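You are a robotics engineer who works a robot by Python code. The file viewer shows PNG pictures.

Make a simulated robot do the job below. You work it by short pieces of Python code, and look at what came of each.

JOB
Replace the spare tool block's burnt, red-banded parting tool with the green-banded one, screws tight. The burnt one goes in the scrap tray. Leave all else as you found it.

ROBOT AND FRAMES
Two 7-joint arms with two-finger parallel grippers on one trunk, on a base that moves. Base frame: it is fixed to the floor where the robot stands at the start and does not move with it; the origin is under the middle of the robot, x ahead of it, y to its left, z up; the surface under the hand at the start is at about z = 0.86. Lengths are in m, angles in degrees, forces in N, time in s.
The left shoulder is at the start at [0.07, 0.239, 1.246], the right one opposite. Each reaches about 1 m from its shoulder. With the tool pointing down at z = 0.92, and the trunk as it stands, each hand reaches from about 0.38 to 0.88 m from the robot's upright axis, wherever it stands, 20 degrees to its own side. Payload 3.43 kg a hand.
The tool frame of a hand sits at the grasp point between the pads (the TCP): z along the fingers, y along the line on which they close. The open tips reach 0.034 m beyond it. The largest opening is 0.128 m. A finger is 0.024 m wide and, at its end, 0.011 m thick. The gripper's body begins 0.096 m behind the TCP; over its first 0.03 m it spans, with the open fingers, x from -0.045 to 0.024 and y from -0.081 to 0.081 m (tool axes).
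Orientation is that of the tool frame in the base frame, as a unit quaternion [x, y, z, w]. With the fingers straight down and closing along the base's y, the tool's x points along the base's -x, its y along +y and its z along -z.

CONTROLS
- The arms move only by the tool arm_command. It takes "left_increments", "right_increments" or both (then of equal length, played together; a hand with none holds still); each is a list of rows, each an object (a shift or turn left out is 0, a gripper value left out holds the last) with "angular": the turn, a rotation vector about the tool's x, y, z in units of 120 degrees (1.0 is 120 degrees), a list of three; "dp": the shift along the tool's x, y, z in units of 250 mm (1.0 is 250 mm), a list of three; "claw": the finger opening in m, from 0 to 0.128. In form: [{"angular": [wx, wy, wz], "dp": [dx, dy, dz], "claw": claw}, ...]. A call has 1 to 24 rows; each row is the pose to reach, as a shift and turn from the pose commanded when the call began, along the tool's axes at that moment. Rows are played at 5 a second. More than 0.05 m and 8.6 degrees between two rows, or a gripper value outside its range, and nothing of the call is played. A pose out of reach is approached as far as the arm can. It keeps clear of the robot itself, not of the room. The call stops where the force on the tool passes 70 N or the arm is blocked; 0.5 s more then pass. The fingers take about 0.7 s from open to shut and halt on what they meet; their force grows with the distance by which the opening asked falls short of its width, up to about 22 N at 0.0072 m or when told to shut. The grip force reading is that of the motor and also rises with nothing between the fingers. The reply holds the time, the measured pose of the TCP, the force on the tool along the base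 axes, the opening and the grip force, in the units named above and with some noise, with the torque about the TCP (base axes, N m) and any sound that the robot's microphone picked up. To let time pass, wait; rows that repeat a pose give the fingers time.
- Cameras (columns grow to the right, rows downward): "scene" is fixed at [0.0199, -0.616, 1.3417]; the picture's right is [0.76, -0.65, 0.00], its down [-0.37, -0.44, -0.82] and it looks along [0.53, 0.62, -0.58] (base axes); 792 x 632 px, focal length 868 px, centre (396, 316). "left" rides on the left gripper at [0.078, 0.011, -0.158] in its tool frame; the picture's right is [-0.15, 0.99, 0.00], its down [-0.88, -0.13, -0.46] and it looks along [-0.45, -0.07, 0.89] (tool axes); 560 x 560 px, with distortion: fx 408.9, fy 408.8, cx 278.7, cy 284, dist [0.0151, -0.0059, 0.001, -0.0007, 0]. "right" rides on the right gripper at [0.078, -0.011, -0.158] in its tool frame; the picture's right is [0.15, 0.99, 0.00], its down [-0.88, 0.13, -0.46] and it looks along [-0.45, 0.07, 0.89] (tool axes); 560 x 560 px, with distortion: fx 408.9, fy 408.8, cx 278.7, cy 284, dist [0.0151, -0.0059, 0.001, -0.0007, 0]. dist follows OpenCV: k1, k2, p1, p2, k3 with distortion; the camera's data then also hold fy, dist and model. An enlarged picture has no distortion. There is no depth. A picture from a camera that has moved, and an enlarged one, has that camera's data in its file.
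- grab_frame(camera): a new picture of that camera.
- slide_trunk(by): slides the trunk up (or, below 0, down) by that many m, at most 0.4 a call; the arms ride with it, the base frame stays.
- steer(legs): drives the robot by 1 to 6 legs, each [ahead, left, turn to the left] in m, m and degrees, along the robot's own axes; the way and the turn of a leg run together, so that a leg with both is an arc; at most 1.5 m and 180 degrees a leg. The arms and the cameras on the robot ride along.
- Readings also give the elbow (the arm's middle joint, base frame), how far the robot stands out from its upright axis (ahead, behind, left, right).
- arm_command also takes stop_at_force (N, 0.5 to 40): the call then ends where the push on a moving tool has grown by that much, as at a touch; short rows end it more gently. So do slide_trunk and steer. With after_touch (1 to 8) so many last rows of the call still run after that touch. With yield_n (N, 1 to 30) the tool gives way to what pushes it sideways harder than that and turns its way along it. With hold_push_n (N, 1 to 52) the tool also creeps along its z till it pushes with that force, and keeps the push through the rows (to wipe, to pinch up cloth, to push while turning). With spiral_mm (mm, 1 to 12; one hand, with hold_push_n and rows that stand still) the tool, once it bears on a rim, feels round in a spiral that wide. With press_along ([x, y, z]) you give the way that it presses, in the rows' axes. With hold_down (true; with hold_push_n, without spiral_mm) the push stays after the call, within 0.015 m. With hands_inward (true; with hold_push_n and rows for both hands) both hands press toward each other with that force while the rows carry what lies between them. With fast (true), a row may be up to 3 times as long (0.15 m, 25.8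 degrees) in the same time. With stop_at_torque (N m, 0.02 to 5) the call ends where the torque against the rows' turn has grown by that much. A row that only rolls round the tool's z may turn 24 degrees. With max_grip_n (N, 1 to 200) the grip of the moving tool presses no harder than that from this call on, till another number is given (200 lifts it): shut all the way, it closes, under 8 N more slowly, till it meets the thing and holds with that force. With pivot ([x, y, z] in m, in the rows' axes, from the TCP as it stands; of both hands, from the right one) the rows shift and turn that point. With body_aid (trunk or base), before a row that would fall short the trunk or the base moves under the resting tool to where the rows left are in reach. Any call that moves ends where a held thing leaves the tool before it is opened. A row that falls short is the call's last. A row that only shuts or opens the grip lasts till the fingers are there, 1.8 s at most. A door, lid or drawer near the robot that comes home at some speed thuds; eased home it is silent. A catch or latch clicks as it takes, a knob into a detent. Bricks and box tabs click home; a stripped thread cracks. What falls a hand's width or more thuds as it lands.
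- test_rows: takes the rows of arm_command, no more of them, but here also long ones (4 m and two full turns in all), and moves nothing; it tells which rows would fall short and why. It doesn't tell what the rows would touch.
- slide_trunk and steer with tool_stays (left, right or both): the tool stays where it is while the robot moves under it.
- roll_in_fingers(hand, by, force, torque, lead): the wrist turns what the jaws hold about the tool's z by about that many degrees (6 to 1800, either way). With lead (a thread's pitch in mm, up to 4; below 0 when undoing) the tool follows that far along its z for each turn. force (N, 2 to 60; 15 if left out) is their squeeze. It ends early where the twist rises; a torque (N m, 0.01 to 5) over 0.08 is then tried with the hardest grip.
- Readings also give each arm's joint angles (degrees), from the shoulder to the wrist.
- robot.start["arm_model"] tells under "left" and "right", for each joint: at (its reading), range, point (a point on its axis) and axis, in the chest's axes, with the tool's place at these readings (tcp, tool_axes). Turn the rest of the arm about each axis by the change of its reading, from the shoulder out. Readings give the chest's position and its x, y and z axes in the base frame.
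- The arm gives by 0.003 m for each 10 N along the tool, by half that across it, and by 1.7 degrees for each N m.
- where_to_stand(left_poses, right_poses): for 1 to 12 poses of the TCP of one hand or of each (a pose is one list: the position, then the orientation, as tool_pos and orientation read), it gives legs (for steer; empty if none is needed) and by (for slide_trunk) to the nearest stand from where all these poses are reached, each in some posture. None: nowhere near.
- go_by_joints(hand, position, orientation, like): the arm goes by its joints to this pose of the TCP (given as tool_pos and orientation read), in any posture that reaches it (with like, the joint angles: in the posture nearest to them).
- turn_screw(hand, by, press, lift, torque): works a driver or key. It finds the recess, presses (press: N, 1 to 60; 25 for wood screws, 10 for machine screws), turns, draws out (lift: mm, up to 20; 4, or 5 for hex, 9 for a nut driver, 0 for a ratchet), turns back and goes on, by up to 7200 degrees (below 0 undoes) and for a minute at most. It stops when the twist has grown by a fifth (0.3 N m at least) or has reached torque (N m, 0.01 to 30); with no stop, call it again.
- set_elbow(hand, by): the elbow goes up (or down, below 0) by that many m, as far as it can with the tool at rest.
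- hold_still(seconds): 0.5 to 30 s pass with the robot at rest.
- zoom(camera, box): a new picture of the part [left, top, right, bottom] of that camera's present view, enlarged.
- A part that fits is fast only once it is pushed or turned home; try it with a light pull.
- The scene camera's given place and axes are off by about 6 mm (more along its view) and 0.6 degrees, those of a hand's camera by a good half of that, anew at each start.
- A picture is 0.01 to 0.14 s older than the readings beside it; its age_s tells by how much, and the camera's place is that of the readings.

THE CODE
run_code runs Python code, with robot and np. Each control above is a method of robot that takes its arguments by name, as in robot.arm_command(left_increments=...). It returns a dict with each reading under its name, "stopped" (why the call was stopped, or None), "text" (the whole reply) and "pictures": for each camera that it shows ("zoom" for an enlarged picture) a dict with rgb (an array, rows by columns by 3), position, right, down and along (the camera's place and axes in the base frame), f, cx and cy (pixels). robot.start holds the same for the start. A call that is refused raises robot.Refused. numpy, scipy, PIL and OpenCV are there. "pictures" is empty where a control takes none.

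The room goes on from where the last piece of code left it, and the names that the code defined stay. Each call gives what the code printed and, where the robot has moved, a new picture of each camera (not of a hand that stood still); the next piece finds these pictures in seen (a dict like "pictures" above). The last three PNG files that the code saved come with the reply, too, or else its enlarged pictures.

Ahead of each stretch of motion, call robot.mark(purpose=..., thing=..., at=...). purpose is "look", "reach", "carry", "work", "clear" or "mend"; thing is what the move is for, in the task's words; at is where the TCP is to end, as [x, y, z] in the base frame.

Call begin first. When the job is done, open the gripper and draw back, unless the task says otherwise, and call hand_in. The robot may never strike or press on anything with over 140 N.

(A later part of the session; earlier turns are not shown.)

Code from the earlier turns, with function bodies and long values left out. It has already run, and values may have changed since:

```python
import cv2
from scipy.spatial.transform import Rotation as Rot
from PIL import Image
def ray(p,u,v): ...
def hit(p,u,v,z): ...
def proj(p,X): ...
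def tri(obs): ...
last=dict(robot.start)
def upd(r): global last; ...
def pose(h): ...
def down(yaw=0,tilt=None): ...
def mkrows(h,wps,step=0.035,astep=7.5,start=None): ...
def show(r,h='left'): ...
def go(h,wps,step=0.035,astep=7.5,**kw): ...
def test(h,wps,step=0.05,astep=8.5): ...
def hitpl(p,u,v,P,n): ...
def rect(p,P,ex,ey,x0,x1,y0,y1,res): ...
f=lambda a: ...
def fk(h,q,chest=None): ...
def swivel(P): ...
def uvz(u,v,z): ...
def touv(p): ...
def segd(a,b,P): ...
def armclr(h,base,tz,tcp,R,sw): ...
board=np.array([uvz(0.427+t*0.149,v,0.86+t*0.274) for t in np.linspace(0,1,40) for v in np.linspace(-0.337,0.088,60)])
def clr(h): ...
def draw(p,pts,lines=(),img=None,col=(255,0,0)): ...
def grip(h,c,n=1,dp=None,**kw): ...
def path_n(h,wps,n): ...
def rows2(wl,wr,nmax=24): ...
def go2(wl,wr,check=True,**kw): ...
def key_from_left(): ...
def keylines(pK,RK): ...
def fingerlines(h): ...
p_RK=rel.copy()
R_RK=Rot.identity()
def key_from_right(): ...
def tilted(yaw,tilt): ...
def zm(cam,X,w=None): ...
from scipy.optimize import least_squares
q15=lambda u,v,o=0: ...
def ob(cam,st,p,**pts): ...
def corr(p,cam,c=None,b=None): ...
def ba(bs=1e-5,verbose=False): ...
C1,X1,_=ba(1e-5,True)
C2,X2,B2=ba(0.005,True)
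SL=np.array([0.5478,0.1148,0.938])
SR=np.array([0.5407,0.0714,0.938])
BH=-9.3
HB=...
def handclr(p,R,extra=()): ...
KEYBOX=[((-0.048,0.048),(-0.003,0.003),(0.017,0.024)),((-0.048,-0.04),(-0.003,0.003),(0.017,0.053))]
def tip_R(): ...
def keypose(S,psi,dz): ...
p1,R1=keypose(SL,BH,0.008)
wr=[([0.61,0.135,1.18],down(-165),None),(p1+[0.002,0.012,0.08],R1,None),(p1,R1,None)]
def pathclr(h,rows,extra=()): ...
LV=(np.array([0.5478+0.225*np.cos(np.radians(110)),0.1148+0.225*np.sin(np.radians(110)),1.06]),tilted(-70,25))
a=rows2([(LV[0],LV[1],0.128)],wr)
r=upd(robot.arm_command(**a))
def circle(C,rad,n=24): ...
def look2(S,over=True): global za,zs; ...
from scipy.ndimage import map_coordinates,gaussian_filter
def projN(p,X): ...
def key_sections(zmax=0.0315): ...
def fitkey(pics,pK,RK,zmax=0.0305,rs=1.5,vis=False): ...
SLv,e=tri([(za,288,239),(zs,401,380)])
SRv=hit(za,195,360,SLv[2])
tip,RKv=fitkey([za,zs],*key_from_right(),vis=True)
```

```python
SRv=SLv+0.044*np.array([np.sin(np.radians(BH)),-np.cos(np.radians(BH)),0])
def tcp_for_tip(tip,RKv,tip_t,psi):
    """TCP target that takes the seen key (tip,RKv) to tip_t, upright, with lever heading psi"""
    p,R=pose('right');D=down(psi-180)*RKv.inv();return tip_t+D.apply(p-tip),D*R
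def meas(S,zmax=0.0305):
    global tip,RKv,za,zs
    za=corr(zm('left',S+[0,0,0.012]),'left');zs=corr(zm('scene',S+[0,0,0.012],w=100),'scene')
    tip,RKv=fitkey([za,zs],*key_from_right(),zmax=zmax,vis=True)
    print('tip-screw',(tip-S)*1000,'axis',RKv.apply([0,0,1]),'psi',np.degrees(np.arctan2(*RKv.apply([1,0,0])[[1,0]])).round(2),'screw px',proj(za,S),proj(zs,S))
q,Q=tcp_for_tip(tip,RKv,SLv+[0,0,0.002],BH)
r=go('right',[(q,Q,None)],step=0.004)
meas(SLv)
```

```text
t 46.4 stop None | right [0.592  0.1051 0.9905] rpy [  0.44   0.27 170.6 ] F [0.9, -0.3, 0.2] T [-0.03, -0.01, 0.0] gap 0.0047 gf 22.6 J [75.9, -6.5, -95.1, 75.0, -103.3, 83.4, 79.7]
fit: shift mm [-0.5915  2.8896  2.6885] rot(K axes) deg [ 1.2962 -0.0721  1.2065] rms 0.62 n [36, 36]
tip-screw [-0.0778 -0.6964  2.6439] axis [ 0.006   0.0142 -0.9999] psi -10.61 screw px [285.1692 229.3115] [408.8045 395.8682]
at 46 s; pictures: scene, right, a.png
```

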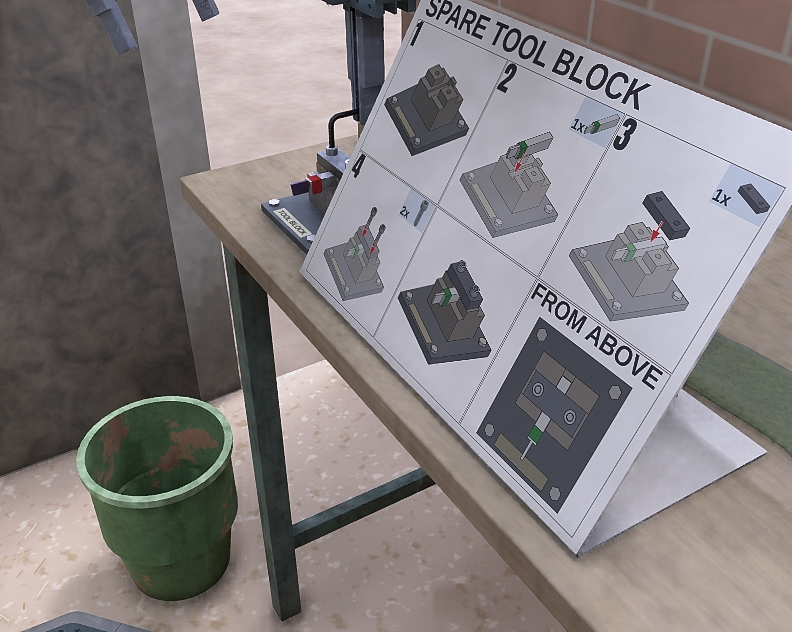

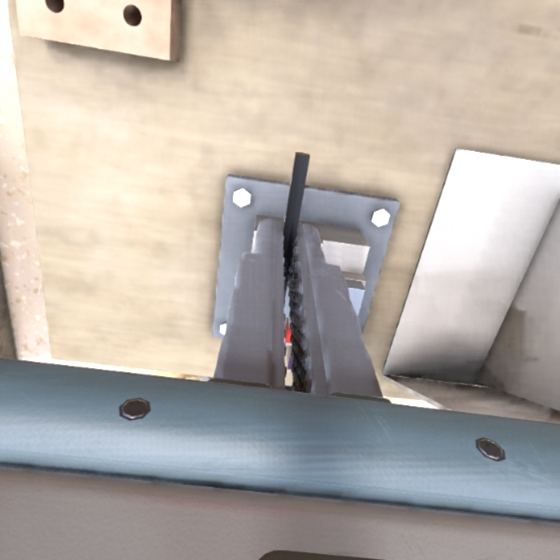

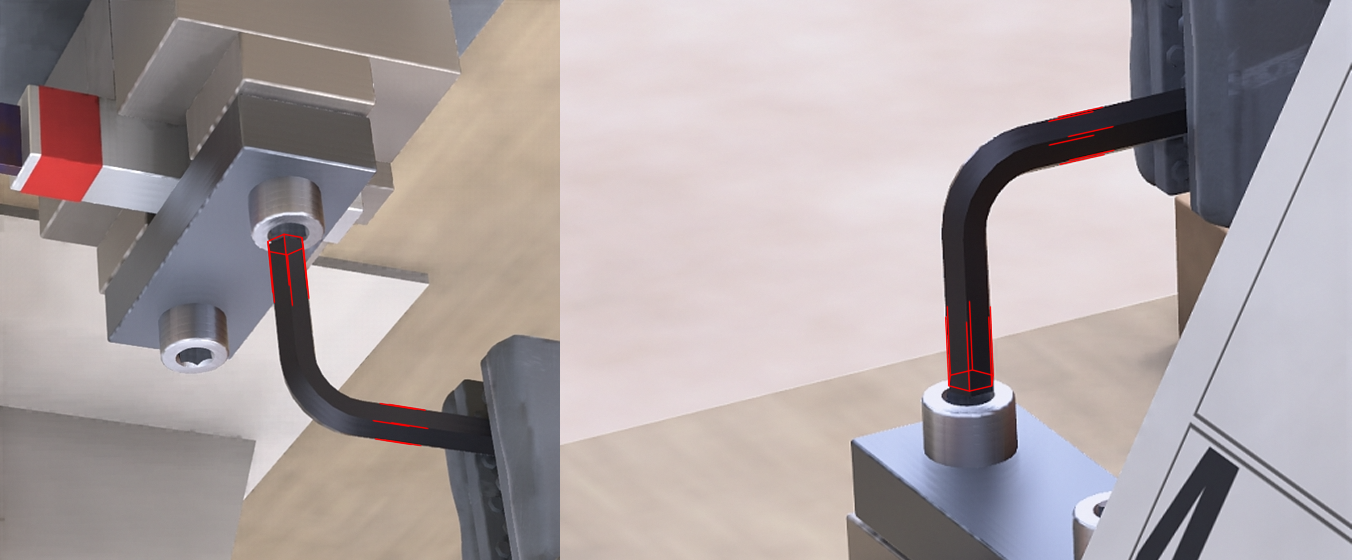

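```python
ref=dict(za);ref['cx']+=286.5-285.17;ref['cy']+=235-229.31
ANCH=[hit(ref,245,150,0.9295),hit(ref,240,85,0.9165),hit(ref,372,120,0.9165),hit(ref,180,35,0.905),hit(ref,190,135,0.91),hit(ref,420,55,0.905)]
def register(p,ref,anch,hw=26,sr=22):
    g0=cv2.cvtColor(ref['rgb'],cv2.COLOR_RGB2GRAY).astype('f4');g1=cv2.cvtColor(p['rgb'],cv2.COLOR_RGB2GRAY).astype('f4');out=[]
    for X in anch:
        a=proj(ref,X);b=proj(p,X)
        if min(b)<hw or max(b)>560-hw: continue
        T=cv2.getRectSubPix(g0,(2*hw+1,2*hw+1),tuple(map(float,a)));I=cv2.getRectSubPix(g1,(2*(hw+sr)+1,)*2,tuple(map(float,b)))
        m=cv2.matchTemplate(I,T,cv2.TM_CCOEFF_NORMED);m=cv2.resize(m,None,fx=5,fy=5,interpolation=cv2.INTER_CUBIC);_,sc_,_,l=cv2.minMaxLoc(m)
        if sc_>0.85: out.append([(l[0]-2)/5-sr,(l[1]-2)/5-sr])
    q=dict(p)
    if out:
        d=np.median(out,0);q['cx']+=d[0];q['cy']+=d[1];print('reg',d,len(out),np.std(out,0).round(1))
    else: print('NO REGISTRATION')
    return q
def meas(S,zmax=0.0305,rs=0.25):
    global tip,RKv,za,zs
    za=register(corr(zm('left',SLv+[0,0,0.012]),'left'),ref,ANCH);zs=corr(zm('scene',S+[0,0,0.012],w=100),'scene')
    tip,RKv=fitkey([za,zs],*key_from_right(),zmax=zmax,rs=rs,vis=True)
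    print('tip-screw',(tip-S)*1000,'axis',RKv.apply([0,0,1]),'psi',np.degrees(np.arctan2(*RKv.apply([1,0,0])[[1,0]])).round(2))
meas(SLv);meas(SLv)
for i in range(3):
    r=robot.grab_frame(camera='scene');print({k:v for k,v in r.items() if k in('right_tool_pos','right_orientation','right_wrist_force','time_s')})
```

```text
reg [1.4 5.6] 6 [0.2 0. ]
fit: shift mm [-0.7366  2.5351  2.2595] rot(K axes) deg [-0.1061 -0.1453 -0.4349] rms 0.56 n [36, 36]
tip-screw [-0.223  -1.0509  2.2149] axis [ 0.0005 -0.0097 -1.    ] psi -8.97
reg [1.4 5.6] 6 [0.2 0. ]
fit: shift mm [-0.7357  2.5404  2.2629] rot(K axes) deg [-0.0935 -0.1506 -0.4327] rms 0.56 n [36, 36]
tip-screw [-0.2221 -1.0456  2.2183] axis [ 0.0005 -0.0095 -1.    ] psi -8.97
{}
{}
{}
at 46 s; pictures: a.png
```

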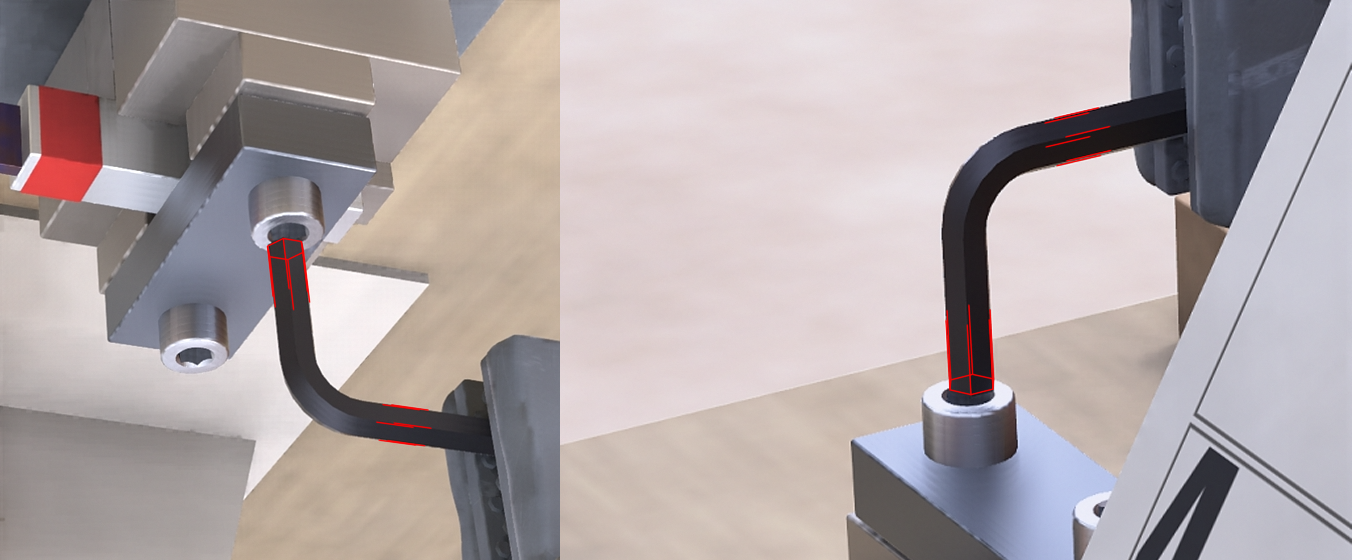

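```python
p,R=pose('right');d=np.array([0.00015,0.0007,0])
robot.mark(purpose='work',thing='left screw',at=(p+d+[0,0,-0.007]).tolist())
r=go('right',[(p+d+[0,0,-0.0007],None,None),(p+d+[0,0,-0.0095],None,None)],step=0.0006,stop_at_force=2.5)
meas(SLv,zmax=0.024)
```

```text
t 49.0 stop stopped in row 10 (right hand): the force on the tool changed by as much as was asked; the commanded pose now lies on the row's line, as far along as the tool got | right [0.5932 0.1063 0.9875] rpy [  0.31   0.37 170.48] F [-0.9, 2.2, -1.3] T [0.07, 0.0, -0.09] gap 0.0047 gf 22.1 J [75.7, -6.5, -95.2, 74.8, -103.5, 83.1, 79.7]
reg [1.2 5.7] 6 [0.7 0.1]
fit: shift mm [-1.6625  2.3039  2.0823] rot(K axes) deg [ 0.3447 -0.1385 -0.077 ] rms 0.5 n [36, 36]
tip-screw [ 0.1796  0.1013 -1.0438] axis [ 0.0041 -0.0001 -1.    ] psi -9.44
at 49 s; pictures: scene, right, a.png
```

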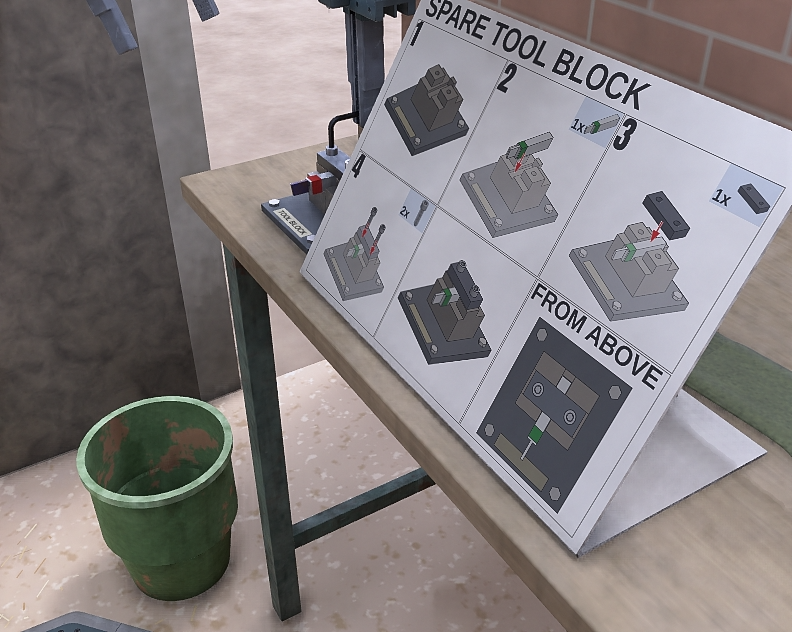

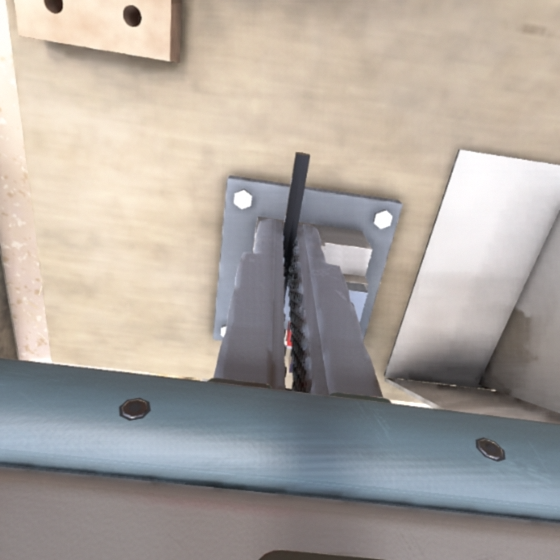

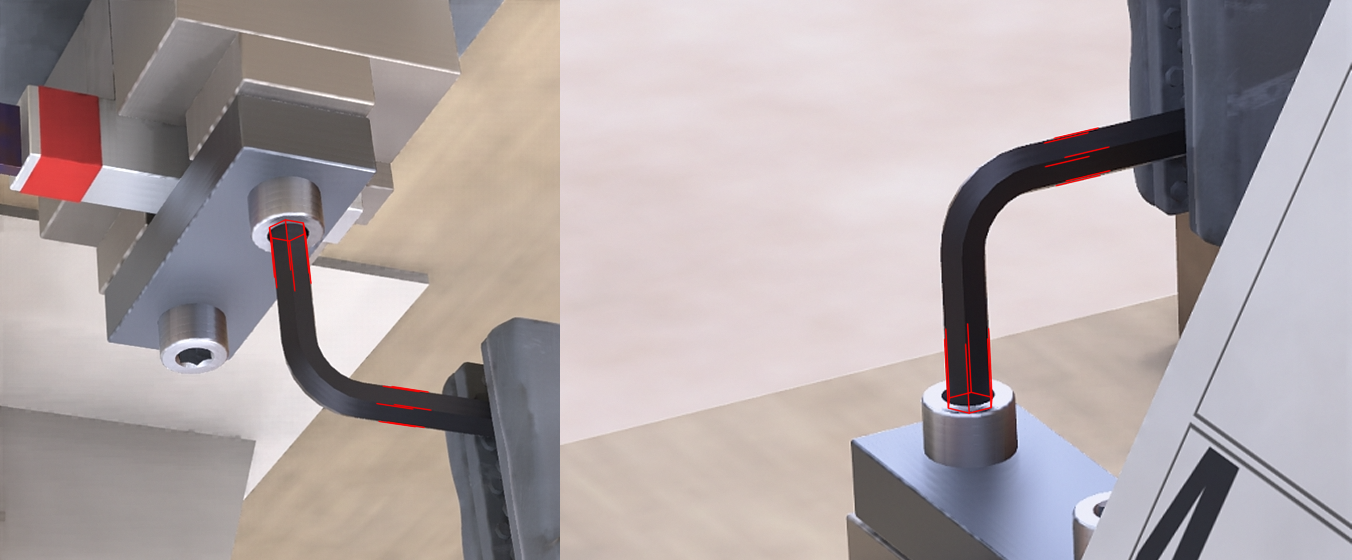

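```python
p,R=pose('right');d=np.array([-0.0001,0.0002,0])
r=go('right',[(p+d+[0,0,-0.0006],None,None),(p+d+[0,0,-0.006],None,None)],step=0.0006,stop_at_force=4.5)
meas(SLv,zmax=0.022)
```

```text
t 51.3 stop None | right [0.5932 0.1069 0.9841] rpy [  0.45   0.15 170.6 ] F [-1.0, 1.0, 4.6] T [0.06, 0.29, 0.0] gap 0.0047 gf 21.5 J [75.3, -6.8, -95.3, 73.9, -103.4, 83.0, 79.0]
reg [1.6 5.6] 6 [8.2 1.5]
fit: shift mm [-1.384   2.0029  1.7945] rot(K axes) deg [ 0.5264 -0.1406 -0.0301] rms 0.55 n [36, 36]
tip-screw [ 0.2242  0.2259 -4.5621] axis [ 0.0004  0.0013 -1.    ] psi -9.37
at 51 s; pictures: scene, right, a.png
```

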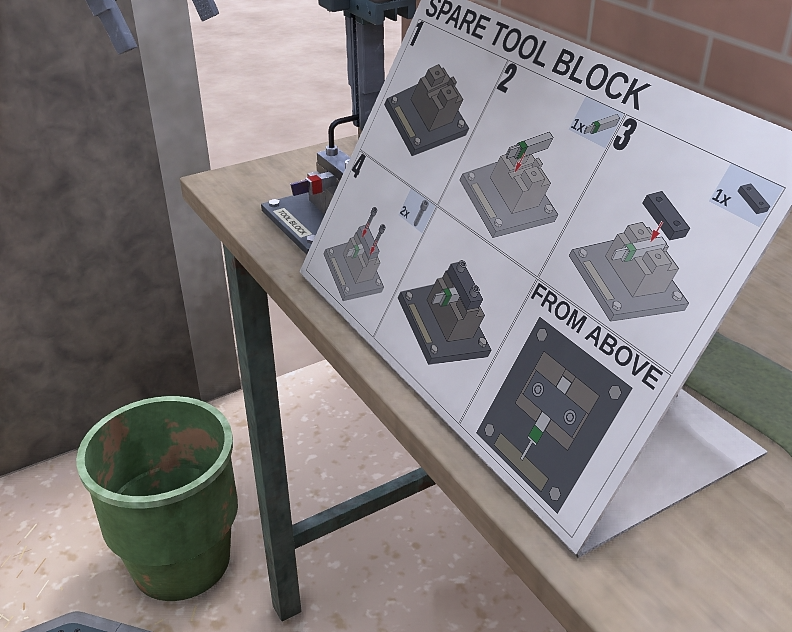

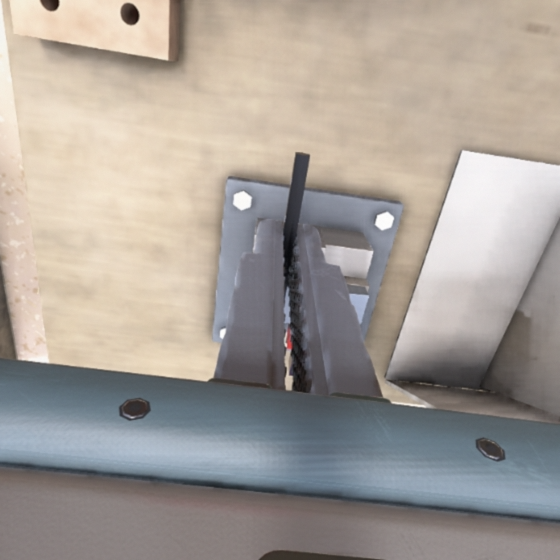

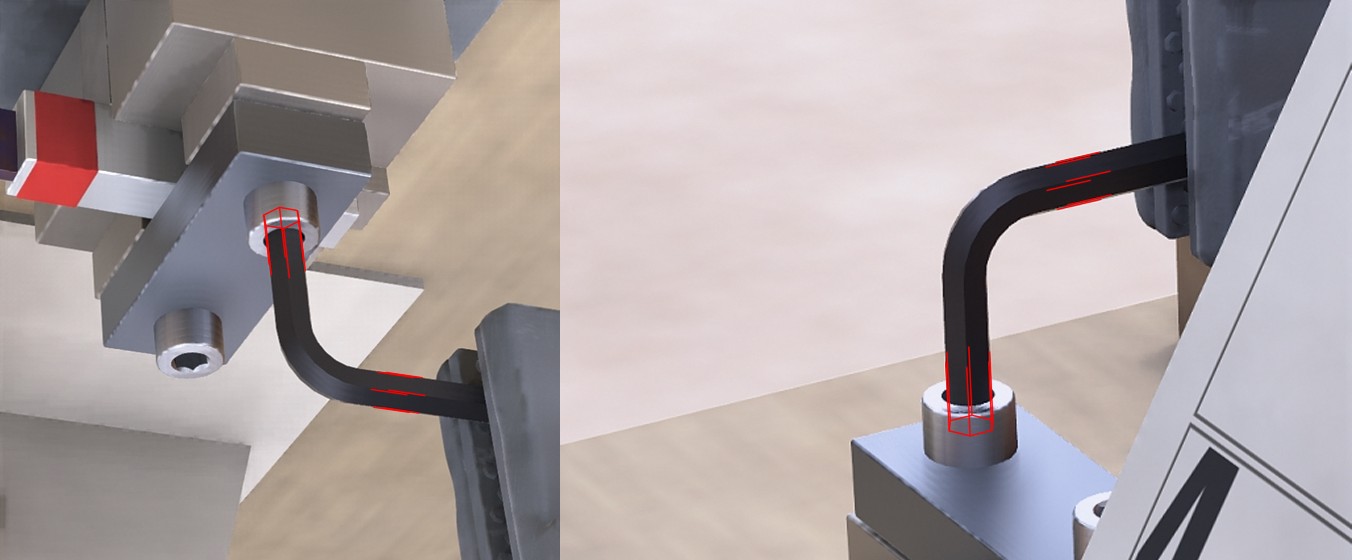

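```python
PIV=np.array([-0.044,0,0.050])
def wr_tip(r):
    p,R=pose('right');F=np.array(r['right_wrist_force']);T=np.array(r['right_wrist_torque'])-np.cross(R.apply(PIV),F)
    return R.inv().apply(F),R.inv().apply(T),T[2]
def psi_now():
    x=pose('right')[1].apply([1,0,0]);return (np.degrees(np.arctan2(x[1],x[0]))-BH+90)%360-90
def sounds(r): return [l for l in r['text'].split('\n') if any(w in l.lower() for w in ('sound','heard','micro','click','crack','thud','slip','left the'))]
def turn(deg,step=7.5,lead=0.00125,shift=(0,0,0),**kw):
    n=int(np.ceil(abs(deg)/step-1e-9));p,R=pose('right');rows=[]
    for i in range(1,n+1):
        a=deg*i/n;D=Rot.from_euler('z',a,degrees=True);c=p+R.apply(PIV)
        q=c+D.apply(p-c)+[0,0,lead*a/360]+np.array(shift)*min(1,i/min(n,3))
        rows.append({'dp':(R.inv().apply(q-p)/0.25).tolist(),'angular':((R.inv()*D*R).as_rotvec(degrees=True)/120).tolist()})
    r=upd(robot.arm_command(right_increments=rows,**kw));F,T,tz=wr_tip(r);p,R=pose('right')
    print('t',r['time_s'],'psi %.1f'%psi_now(),'piv',p+R.apply(PIV),'Fw',r['right_wrist_force'],'Ftool',F.round(1),'Ttip',T.round(2),'gap',r['right_finger_gap'],r['right_gripper_force'],r['stopped'],sounds(r));return r
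p,R=pose('right');print(p+R.apply(PIV))
robot.mark(purpose='work',thing='left screw',at=keypose(SLv,BH+180,-0.005)[0].tolist())
for k in range(5):
    r=turn(4,step=2)
    if abs(wr_tip(r)[2])>1.2 or r['right_finger_gap']>0.0062: break
meas(SLv,zmax=0.022,rs=2)
```

```text
[0.5499 0.1137 0.934 ]
t 52.4 psi 3.6 piv [0.5496 0.1146 0.9331] Fw [-0.3, -0.1, 2.5] Ftool [-0.3  0.1 -2.5] Ttip [-0.01 -0.01 -0.  ] gap 0.0047 22.4 None []
t 53.5 psi 7.5 piv [0.5506 0.1148 0.9336] Fw [-2.9, 0.1, 3.5] Ftool [-2.9  0.  -3.5] Ttip [0.02 0.14 0.11] gap 0.0047 22.1 None []
t 54.3 psi 11.5 piv [0.55   0.114  0.9337] Fw [-1.6, -0.2, 2.8] Ftool [-1.6  0.2 -2.8] Ttip [0.04 0.06 0.12] gap 0.0047 22.3 None []
t 55.2 psi 15.5 piv [0.5503 0.1142 0.9334] Fw [-1.7, 0.8, 2.0] Ftool [-1.6 -1.  -2. ] Ttip [-0.    0.02  0.07] gap 0.0047 21.4 None []
t 56.0 psi 19.4 piv [0.5493 0.1126 0.9324] Fw [-0.8, 2.1, 3.0] Ftool [-0.4 -2.2 -3. ] Ttip [-0.05  0.06  0.02] gap 0.0047 22.0 None []
reg [1.4 4.8] 6 [7.8 1.7]
fit: shift mm [-0.9922  3.4402  3.352 ] rot(K axes) deg [ 1.2014 -0.6883 -0.0511] rms 0.44 n [36, 36]
tip-screw [ 0.0828  0.4453 -4.5472] axis [-0.0146  0.0086 -0.9999] psi 10.15
at 56 s; pictures: scene, right, a.png
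```

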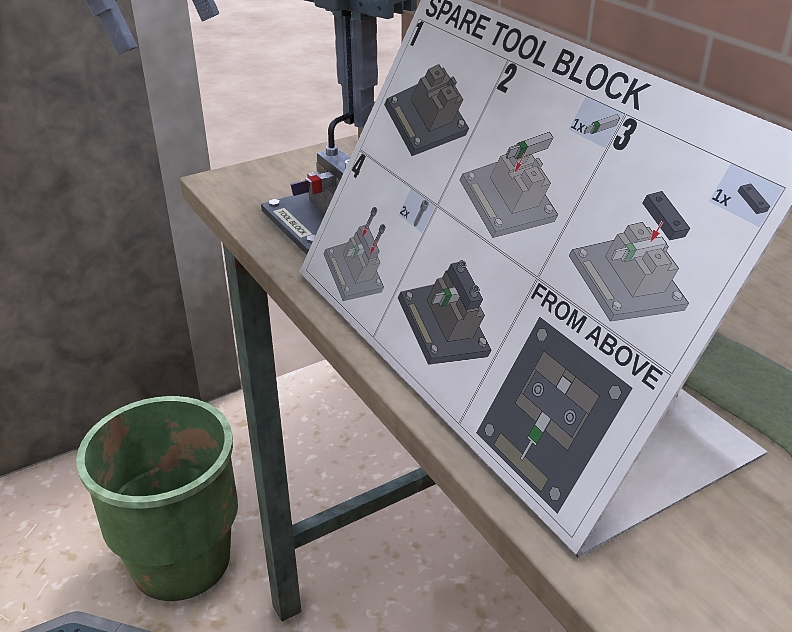

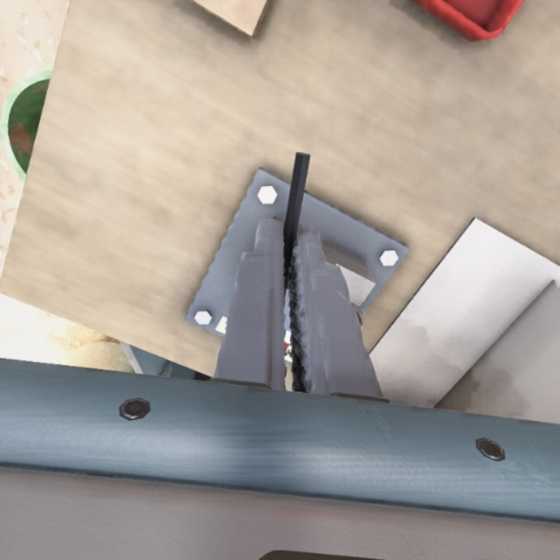

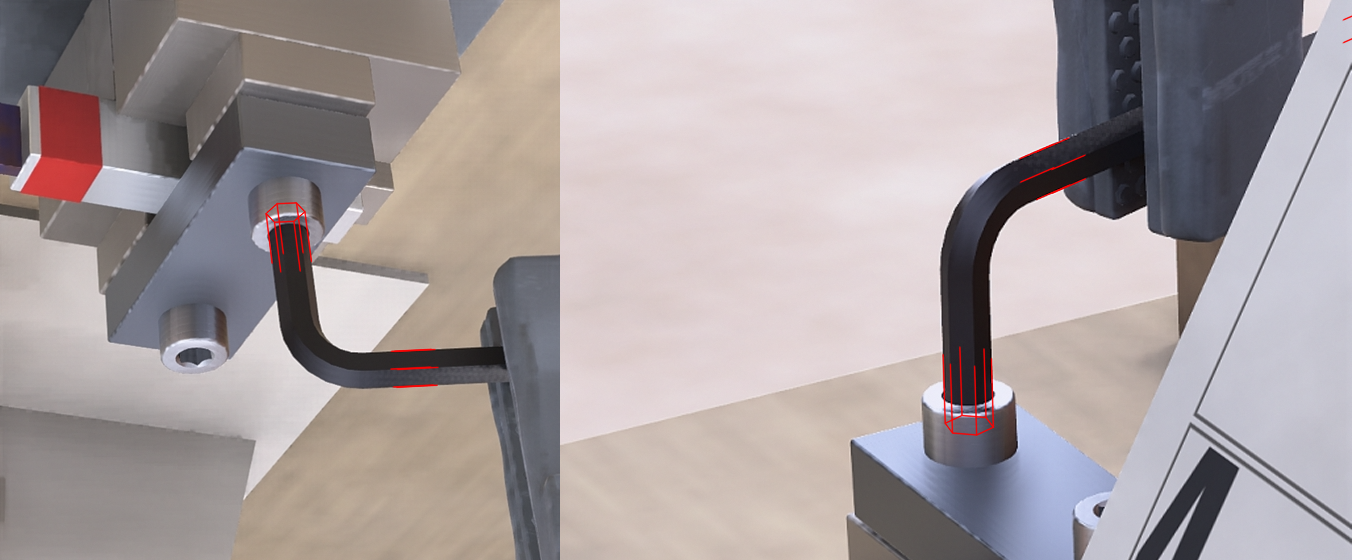

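```python
def relax(fz=2.0):
    F=np.array(last['right_wrist_force']);return np.clip([F[0]*0.00012,F[1]*0.00012,(F[2]-fz)*0.00022],-0.001,0.001)
for a in (52,54,None):
    a=a or 182-psi_now()
    r=turn(a,shift=relax())
    if r['stopped'] or np.linalg.norm(r['right_wrist_force'])>10 or abs(wr_tip(r)[2])>0.5: break
clr('right')
meas(SLv,zmax=0.022,rs=1)
```

```text
t 57.9 psi 71.5 piv [0.5509 0.1152 0.9338] Fw [-0.5, 3.9, 3.0] Ftool [ 3.2 -2.2 -3. ] Ttip [-0.06  0.01  0.04] gap 0.0047 22.6 None []
t 60.1 psi 125.5 piv [0.5476 0.1165 0.9333] Fw [-2.7, 3.8, 2.9] Ftool [ 4.6 -0.7 -2.9] Ttip [-0.03 -0.03  0.08] gap 0.0047 22.4 None []
t 62.3 psi 182.1 piv [0.546  0.1157 0.9334] Fw [-8.1, 0.0, 6.0] Ftool [ 8.1 -1.  -5.9] Ttip [-0.05  0.01  0.02] gap 0.0047 21.7 None []
right arm axis to board: upper 0.209 fore 0.151 wrist 0.106 swivel 7
reg [-6.2  5.9] 4 [7.3 1.8]
fit: shift mm [ 2.1822  0.5797 -0.6748] rot(K axes) deg [ 2.9225 -0.6812  0.8034] rms 0.65 n [30, 30]
tip-screw [ 0.5599  0.7738 -7.6637] axis [-0.0064 -0.0434 -0.999 ] psi 171.99
at 62 s; pictures: scene, right, a.png
```

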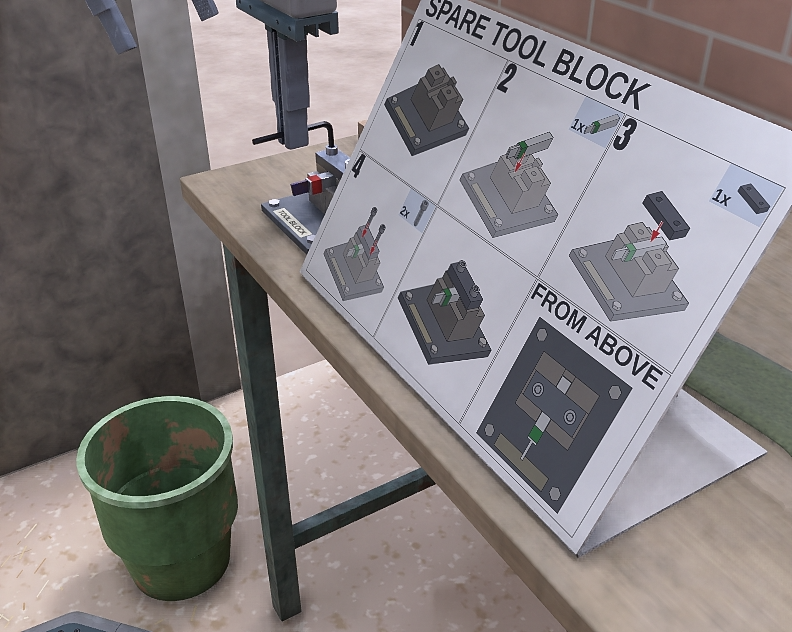

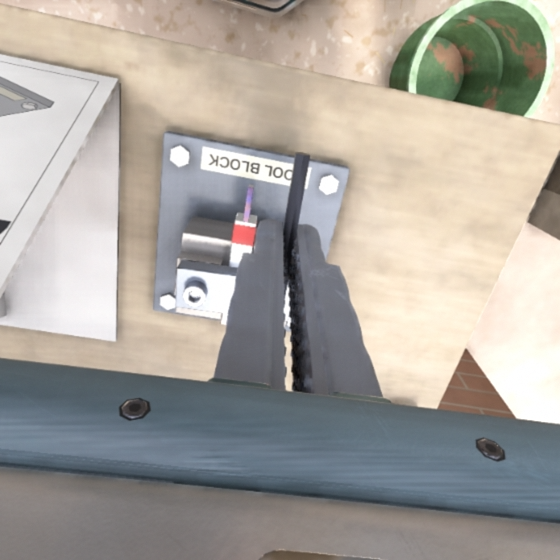

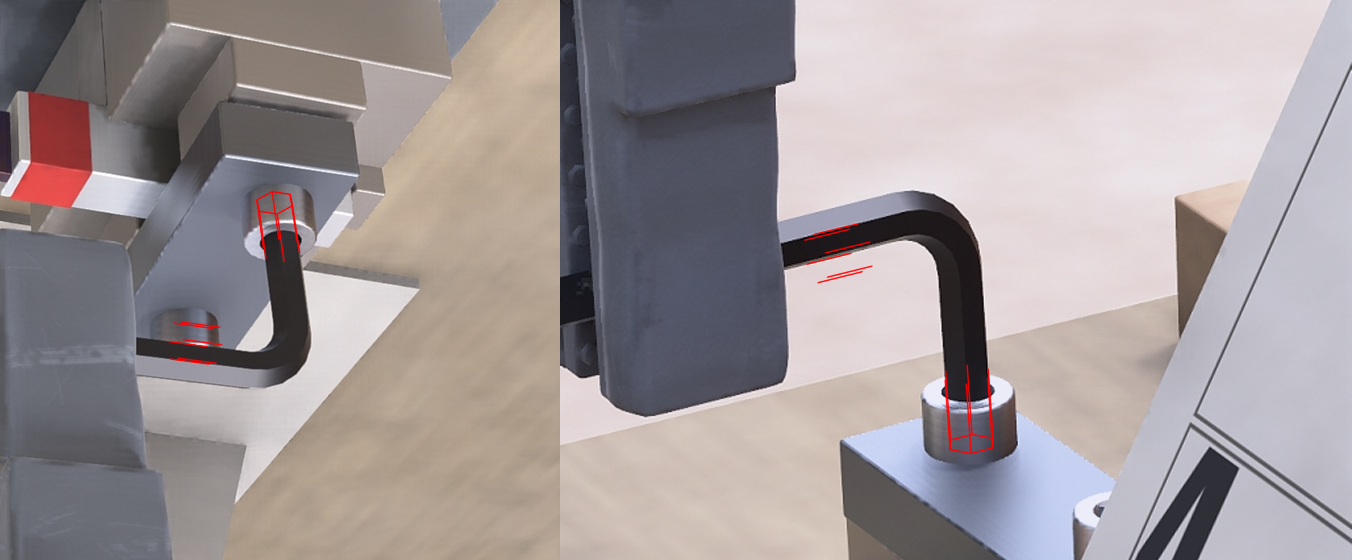

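```python
import inspect
PIV=np.array([-0.0451,0,0.050]);p_RK=np.array([-0.0451,0,0.0182])
def fitkey(pics,pK,RK,zmax=0.0305,rs=1.5,vis=False):
    S=key_sections(zmax);G=[gaussian_filter(p['rgb'].astype(float).mean(2),0.8) for p in pics]
    def sil(p,x):
        R=Rot.from_rotvec(x[3:])*RK;o=pK+RK.apply([0,0,0.0324])+x[:3]-R.apply([0,0,0.0324]);P=[];N=[]
        for c,Vs,t in S:
            c2=projN(p,o+R.apply(np.array([c,c+t*1e-3])));d=c2[1]-c2[0];d/=np.linalg.norm(d);n=np.array([-d[1],d[0]])
            v=projN(p,o+R.apply(Vs));s=(v-c2[0])@n
            for j,nn in ((s.argmax(),n),(s.argmin(),-n)):
                if t[0]>0.5 and Vs[j][2]<0: continue
                P.append(v[j]);N.append(nn)
        return np.array(P),np.array(N)
    def samp(g,P): return map_coordinates(g,[P[...,1],P[...,0]],order=1,mode='constant',cval=np.nan)
    x=np.zeros(6);sh=[]
    for p,g in zip(pics,G):
        P,N=sil(p,x);gg=np.minimum(g,110);D=np.stack(np.meshgrid(np.arange(-35,36),np.arange(-25,26)),-1).reshape(-1,1,2)
        e=np.nansum(samp(gg,P+3*N+D)-samp(gg,P-3*N+D),1);sh.append(D[e.argmax(),0])
    for it in range(4):
        T=[]
        for i,(p,g) in enumerate(zip(pics,G)):
            P,N=sil(p,x)
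            if it==0: P=P+sh[i]
            s=np.arange(-6,6.01,0.25);Q=P[:,None]+s[None,:,None]*N[:,None]
            a_,b_=samp(g,Q-1.2*N[:,None]),samp(g,Q+1.2*N[:,None]);e=np.nan_to_num((b_-a_)*(samp(g,Q-3.5*N[:,None])<75))
            T.append((P+s[e.argmax(1)][:,None]*N,e.max(1)>15))
        def res(x):
            r=[]
            for p,(Q,ok) in zip(pics,T):
                P,N=sil(p,x);r+=list((((P-Q)*N).sum(1))[ok]/0.7)
            return np.r_[r,x[3:]/np.radians(rs),x[:3]/0.004]
        s_=least_squares(res,x,x_scale=1e-3,loss='soft_l1');x=s_.x
    R=Rot.from_rotvec(x[3:])*RK;tip=pK+RK.apply([0,0,0.0324])+x[:3]
    print('fit: shift mm',x[:3]*1000,'rot(K axes) deg',RK.inv().apply(np.degrees(x[3:])),'rms',np.sqrt(np.mean(s_.fun**2)).round(2),'n',[int(t[1].sum()) for t in T])
    if vis:
        L=keylines(tip-R.apply([0,0,0.0324]),R);Image.fromarray(np.hstack([draw(p,[],L)[:560] for p in pics])).save('a.png')
    return tip,R
def arc_rows(seq):
    """seq: list of (turn deg, world shift) of the pivot"""
    p,R=pose('right');c=p+R.apply(PIV);rows=[]
    for a,s in seq:
        D=Rot.from_euler('z',a,degrees=True);q=c+D.apply(p-c)+np.array(s)
        rows.append({'dp':(R.inv().apply(q-p)/0.25).tolist(),'angular':((R.inv()*D*R).as_rotvec(degrees=True)/120).tolist()})
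    return rows
def play(seq,**kw):
    r=upd(robot.arm_command(right_increments=arc_rows(seq),**kw));F,T,tz=wr_tip(r);p,R=pose('right')
    print('t',r['time_s'],'psi %.1f'%psi_now(),'piv',p+R.apply(PIV),'Fw',r['right_wrist_force'],'Ttip',T.round(2),'gap',r['right_finger_gap'],(r['stopped'] or '')[:90],sounds(r));return r
def lift_out(back,h=0.0085):
    s=relax(0);s[2]=0
    return play([(back,s+[0,0,0.0015]),(back,s+[0,0,0.0035]),(back,s+[0,0,0.006]),(back,s+[0,0,h])])
def swing(deg,shift=(0,0,0)):
    n=int(np.ceil(abs(deg)/8.4));return play([(deg*i/n,np.array(shift)*i/n) for i in range(1,n+1)])
r=lift_out(-3)
meas(SLv)
```

```text
t 64.1 psi 179.2 piv [0.5507 0.1157 0.9428] Fw [1.2, 0.7, -0.1] Ttip [-0.    0.06  0.04] gap 0.0047  []
reg [-5.9  7.1] 4 [5.9 1.8]
fit: shift mm [ 0.5086  0.3349 -1.5775] rot(K axes) deg [ 0.9966 -0.7067 -0.1735] rms 0.82 n [30, 30]
tip-screw [3.3236 0.5643 3.1026] axis [ 0.0037 -0.0128 -0.9999] psi 170.08
at 64 s; pictures: scene, right, a.png
```

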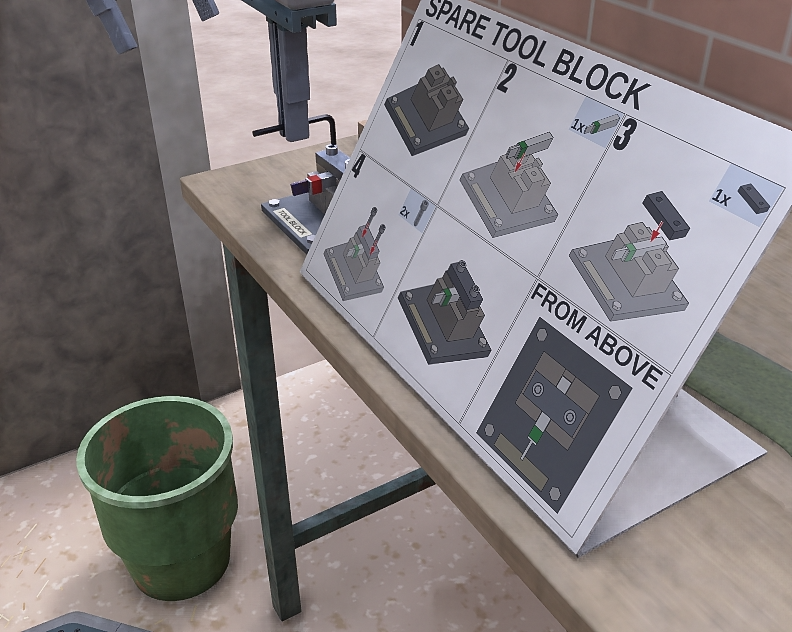

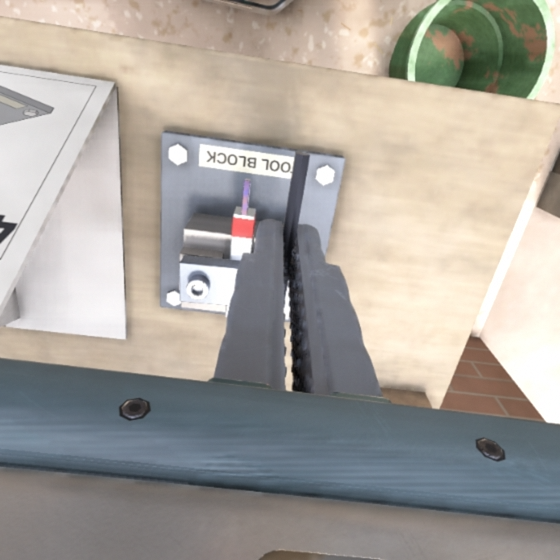

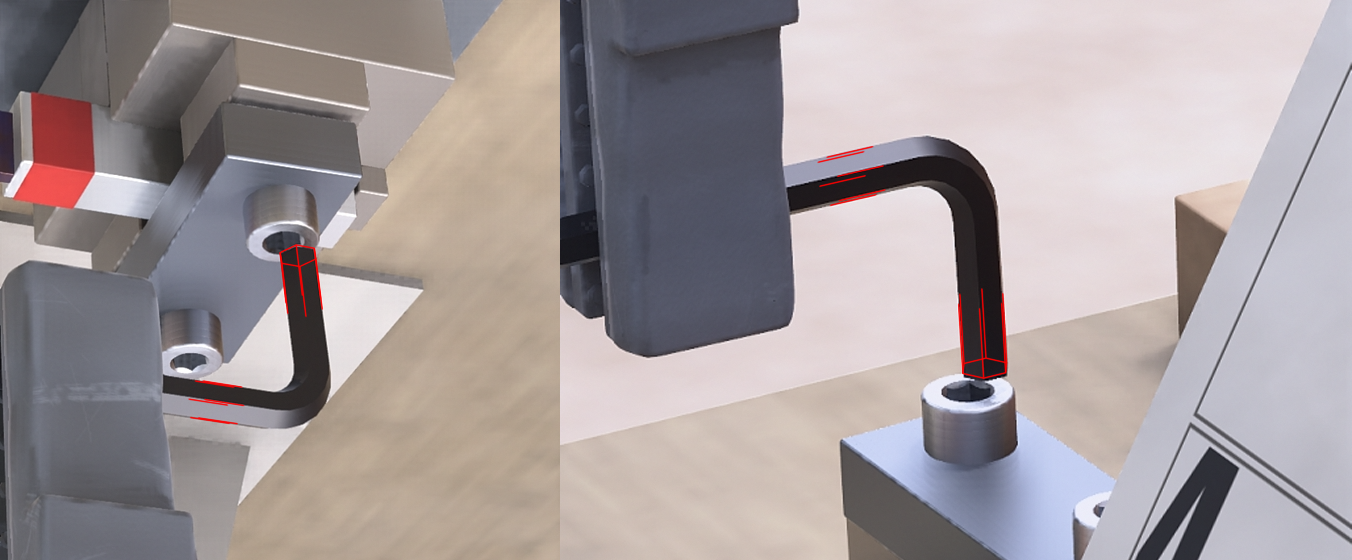

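```python
ANCH=[hit(ref,177,22,0.905),hit(ref,238,35,0.905),hit(ref,371,58,0.905),hit(ref,456,68,0.905)]
def meas(S,zmax=0.0305,rs=0.25):
    global tip,RKv,za,zs
    za=register(corr(zm('left',SLv+[0,0,0.010]),'left'),ref,ANCH,hw=16);zs=corr(zm('scene',S+[0,0,0.012],w=100),'scene')
    tip,RKv=fitkey([za,zs],*key_from_right(),zmax=zmax,rs=rs,vis=True)
    print('tip-screw',(tip-S)*1000,'axis',RKv.apply([0,0,1]),'psi',(np.degrees(np.arctan2(*RKv.apply([1,0,0])[[1,0]]))-BH).round(2))
UB=np.array([np.cos(np.radians(BH)),np.sin(np.radians(BH)),0]);VB=np.array([-UB[1],UB[0],0])
def sockview(S,psi,pics,name='b.png'):
    out=[]
    for p in pics:
        A=rect(p,S,-VB,UB,-0.008,0.008,-0.008,0.008,0.00003)[:533,:533].astype(float);A=(255*(A/255)**0.6).astype('u1').copy()
        for k in range(6):
            t=np.radians(psi+60*k);f=lambda r:(int(266.7-r*np.sin(t)/0.00003),int(266.7-r*np.cos(t)/0.00003))
            cv2.line(A,f(0.0040),f(0.0052),(255,0,0),1,cv2.LINE_AA)
        cv2.circle(A,(267,267),int(0.0065/0.00003),(255,0,0),1,cv2.LINE_AA);out.append(A)
    Image.fromarray(np.hstack(out)).save(name)
meas(SLv);sockview(SLv+[0,0,0.0006],178,[za,zs])
```

```text
reg [-1.6  6.6] 4 [0.6 0.2]
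fit: shift mm [-0.0757 -0.5796 -1.4729] rot(K axes) deg [ 2.1054 -0.631   0.1611] rms 1.15 n [30, 30]
tip-screw [ 2.7393 -0.3502  3.2072] axis [-0.0011 -0.0316 -0.9995] psi 179.05
at 64 s; pictures: a.png, b.png
```

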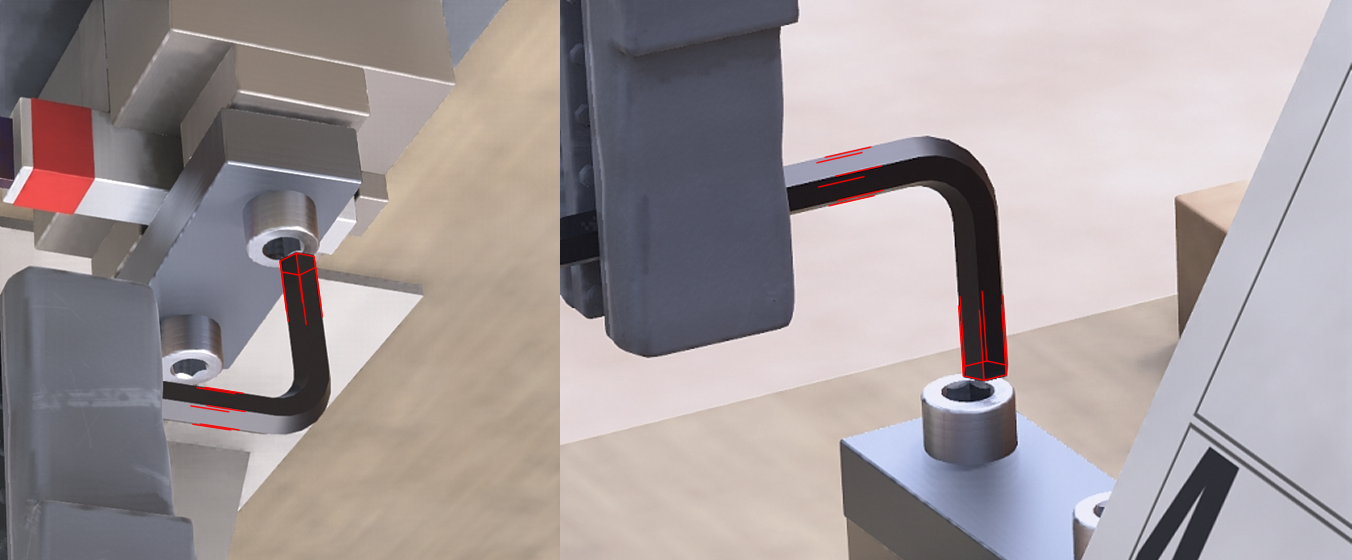

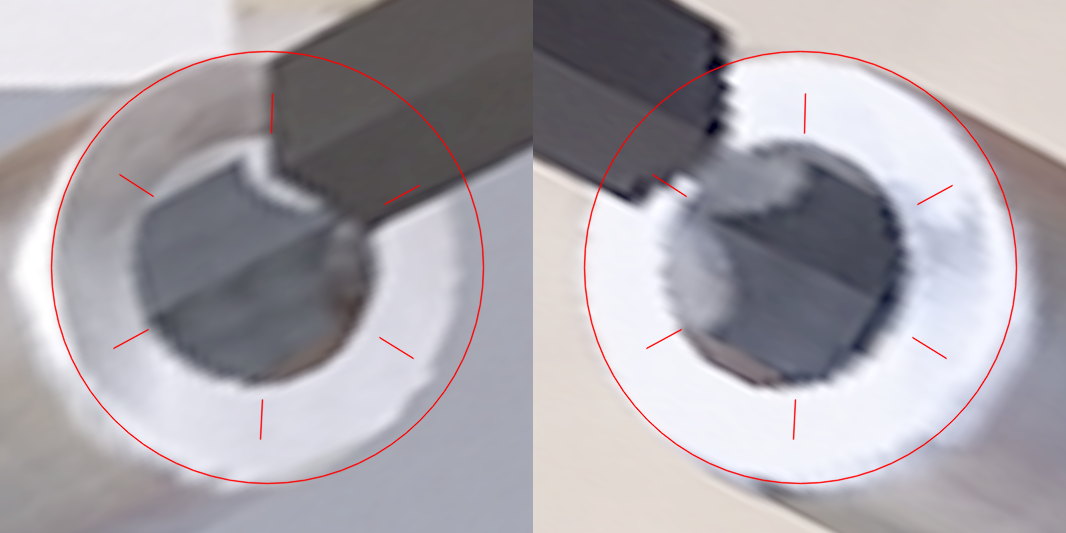

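```python
PIV=np.array([-0.0455,-0.001,0.050]);p_RK=np.array([-0.0455,-0.001,0.0188])
SLv2=SLv+0.0003*VB+[0,0,0.0006]
d=SLv2-tip;d[2]=0
r=swing(-180.5,d)
meas(SLv2)
```

```text
t 69.1 psi -1.4 piv [0.5473 0.1139 0.9406] Fw [0.7, 0.3, -0.2] Ttip [-0.01 -0.05 -0.05] gap 0.0047  []
reg [-2.3  6.4] 4 [0.2 0.1]
fit: shift mm [-0.332   1.7203  1.2038] rot(K axes) deg [ 0.8806 -0.4983 -0.1634] rms 0.68 n [30, 30]
tip-screw [-1.0145 -0.1816  2.4951] axis [-0.0017  0.0163 -0.9999] psi -1.2
at 69 s; pictures: scene, right, a.png
```

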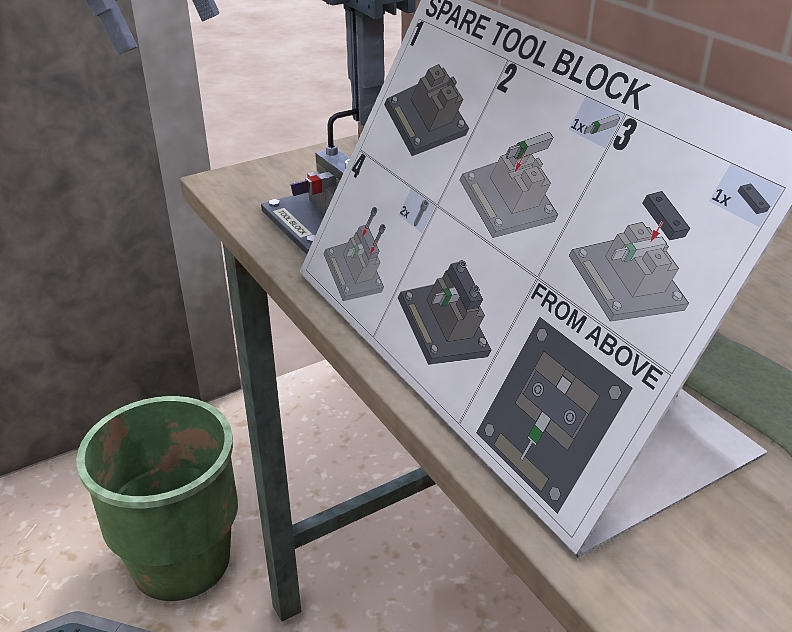

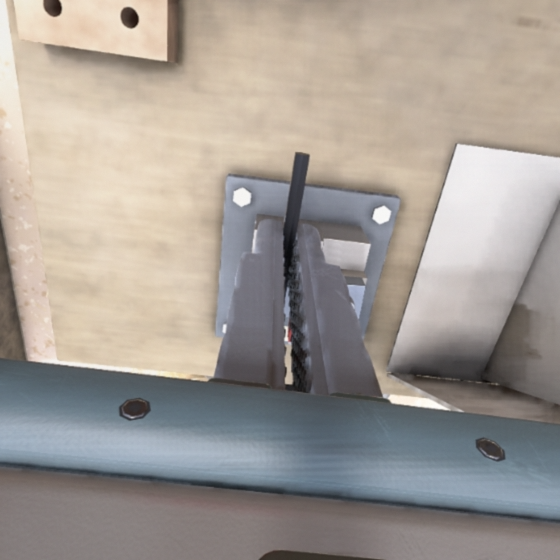

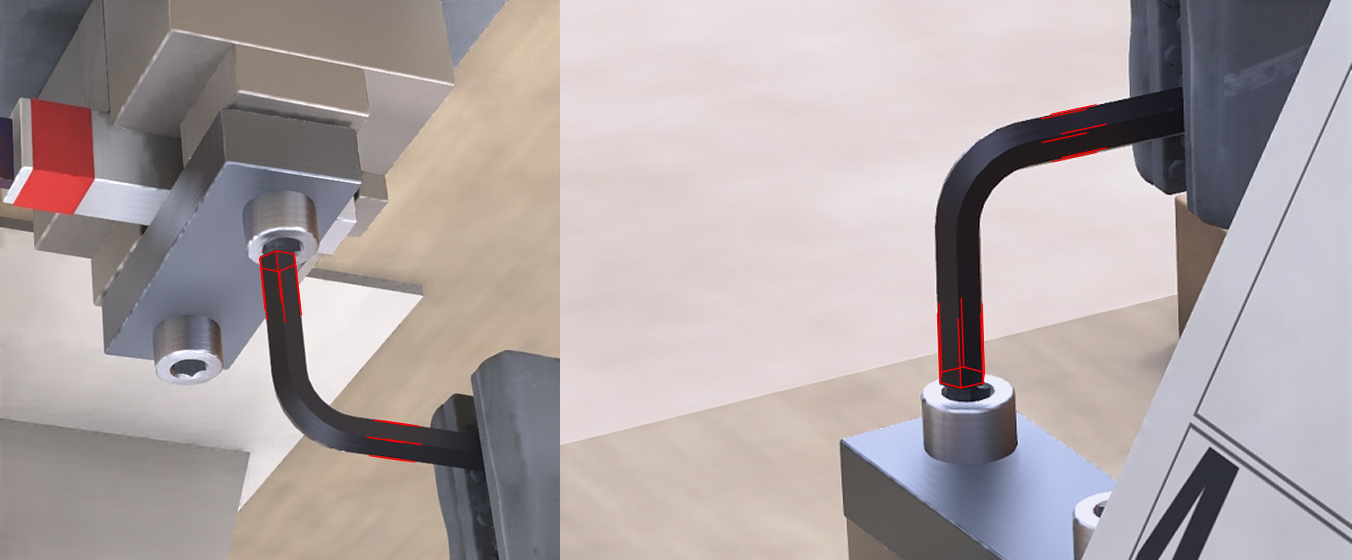

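```python
def insert(S,dpsi=0):
    d=S-tip;h=-d[2];d[2]=0
    zs_=list(np.linspace(-(h-0.0012),-(h+0.0052),9))
    pre=[(dpsi,d+[0,0,z]) for z in np.arange(-0.003,zs_[0]+0.001,-0.003)]
    r=play(pre+[(dpsi,d+[0,0,z]) for z in zs_],stop_at_force=5)
    meas(S,zmax=0.022)
    return (tip-S)[2]<-0.0034
def stroke(parts,**kw):
    for a in parts:
        r=turn(a,shift=relax(),step=8.3,**kw)
        if r['stopped'] or np.linalg.norm(r['right_wrist_force'])>10 or abs(wr_tip(r)[2])>0.4: return False
    return True
robot.mark(purpose='work',thing='left screw',at=keypose(SLv,BH+180,-0.004)[0].tolist())
if insert(SLv2):
    ok=stroke([58,58,66]);print(ok)
    meas(SLv2,zmax=0.022)
```

```text
t 71.3 psi -1.1 piv [0.548  0.1125 0.9377] Fw [-0.2, -1.2, 1.4] Ttip [0.06 0.   0.04] gap 0.0047 stopped in row 8 (right hand): the force on the tool changed by as much as was asked; the  []
reg [-2.3  6.7] 4 [0.5 0.1]
fit: shift mm [-0.9507  3.0411  1.9141] rot(K axes) deg [ 0.8686 -0.5167  0.0764] rms 0.66 n [30, 30]
tip-screw [-0.8837 -0.221   0.2756] axis [-0.0063  0.0146 -0.9999] psi -1.21
at 71 s; pictures: scene, a.png
```

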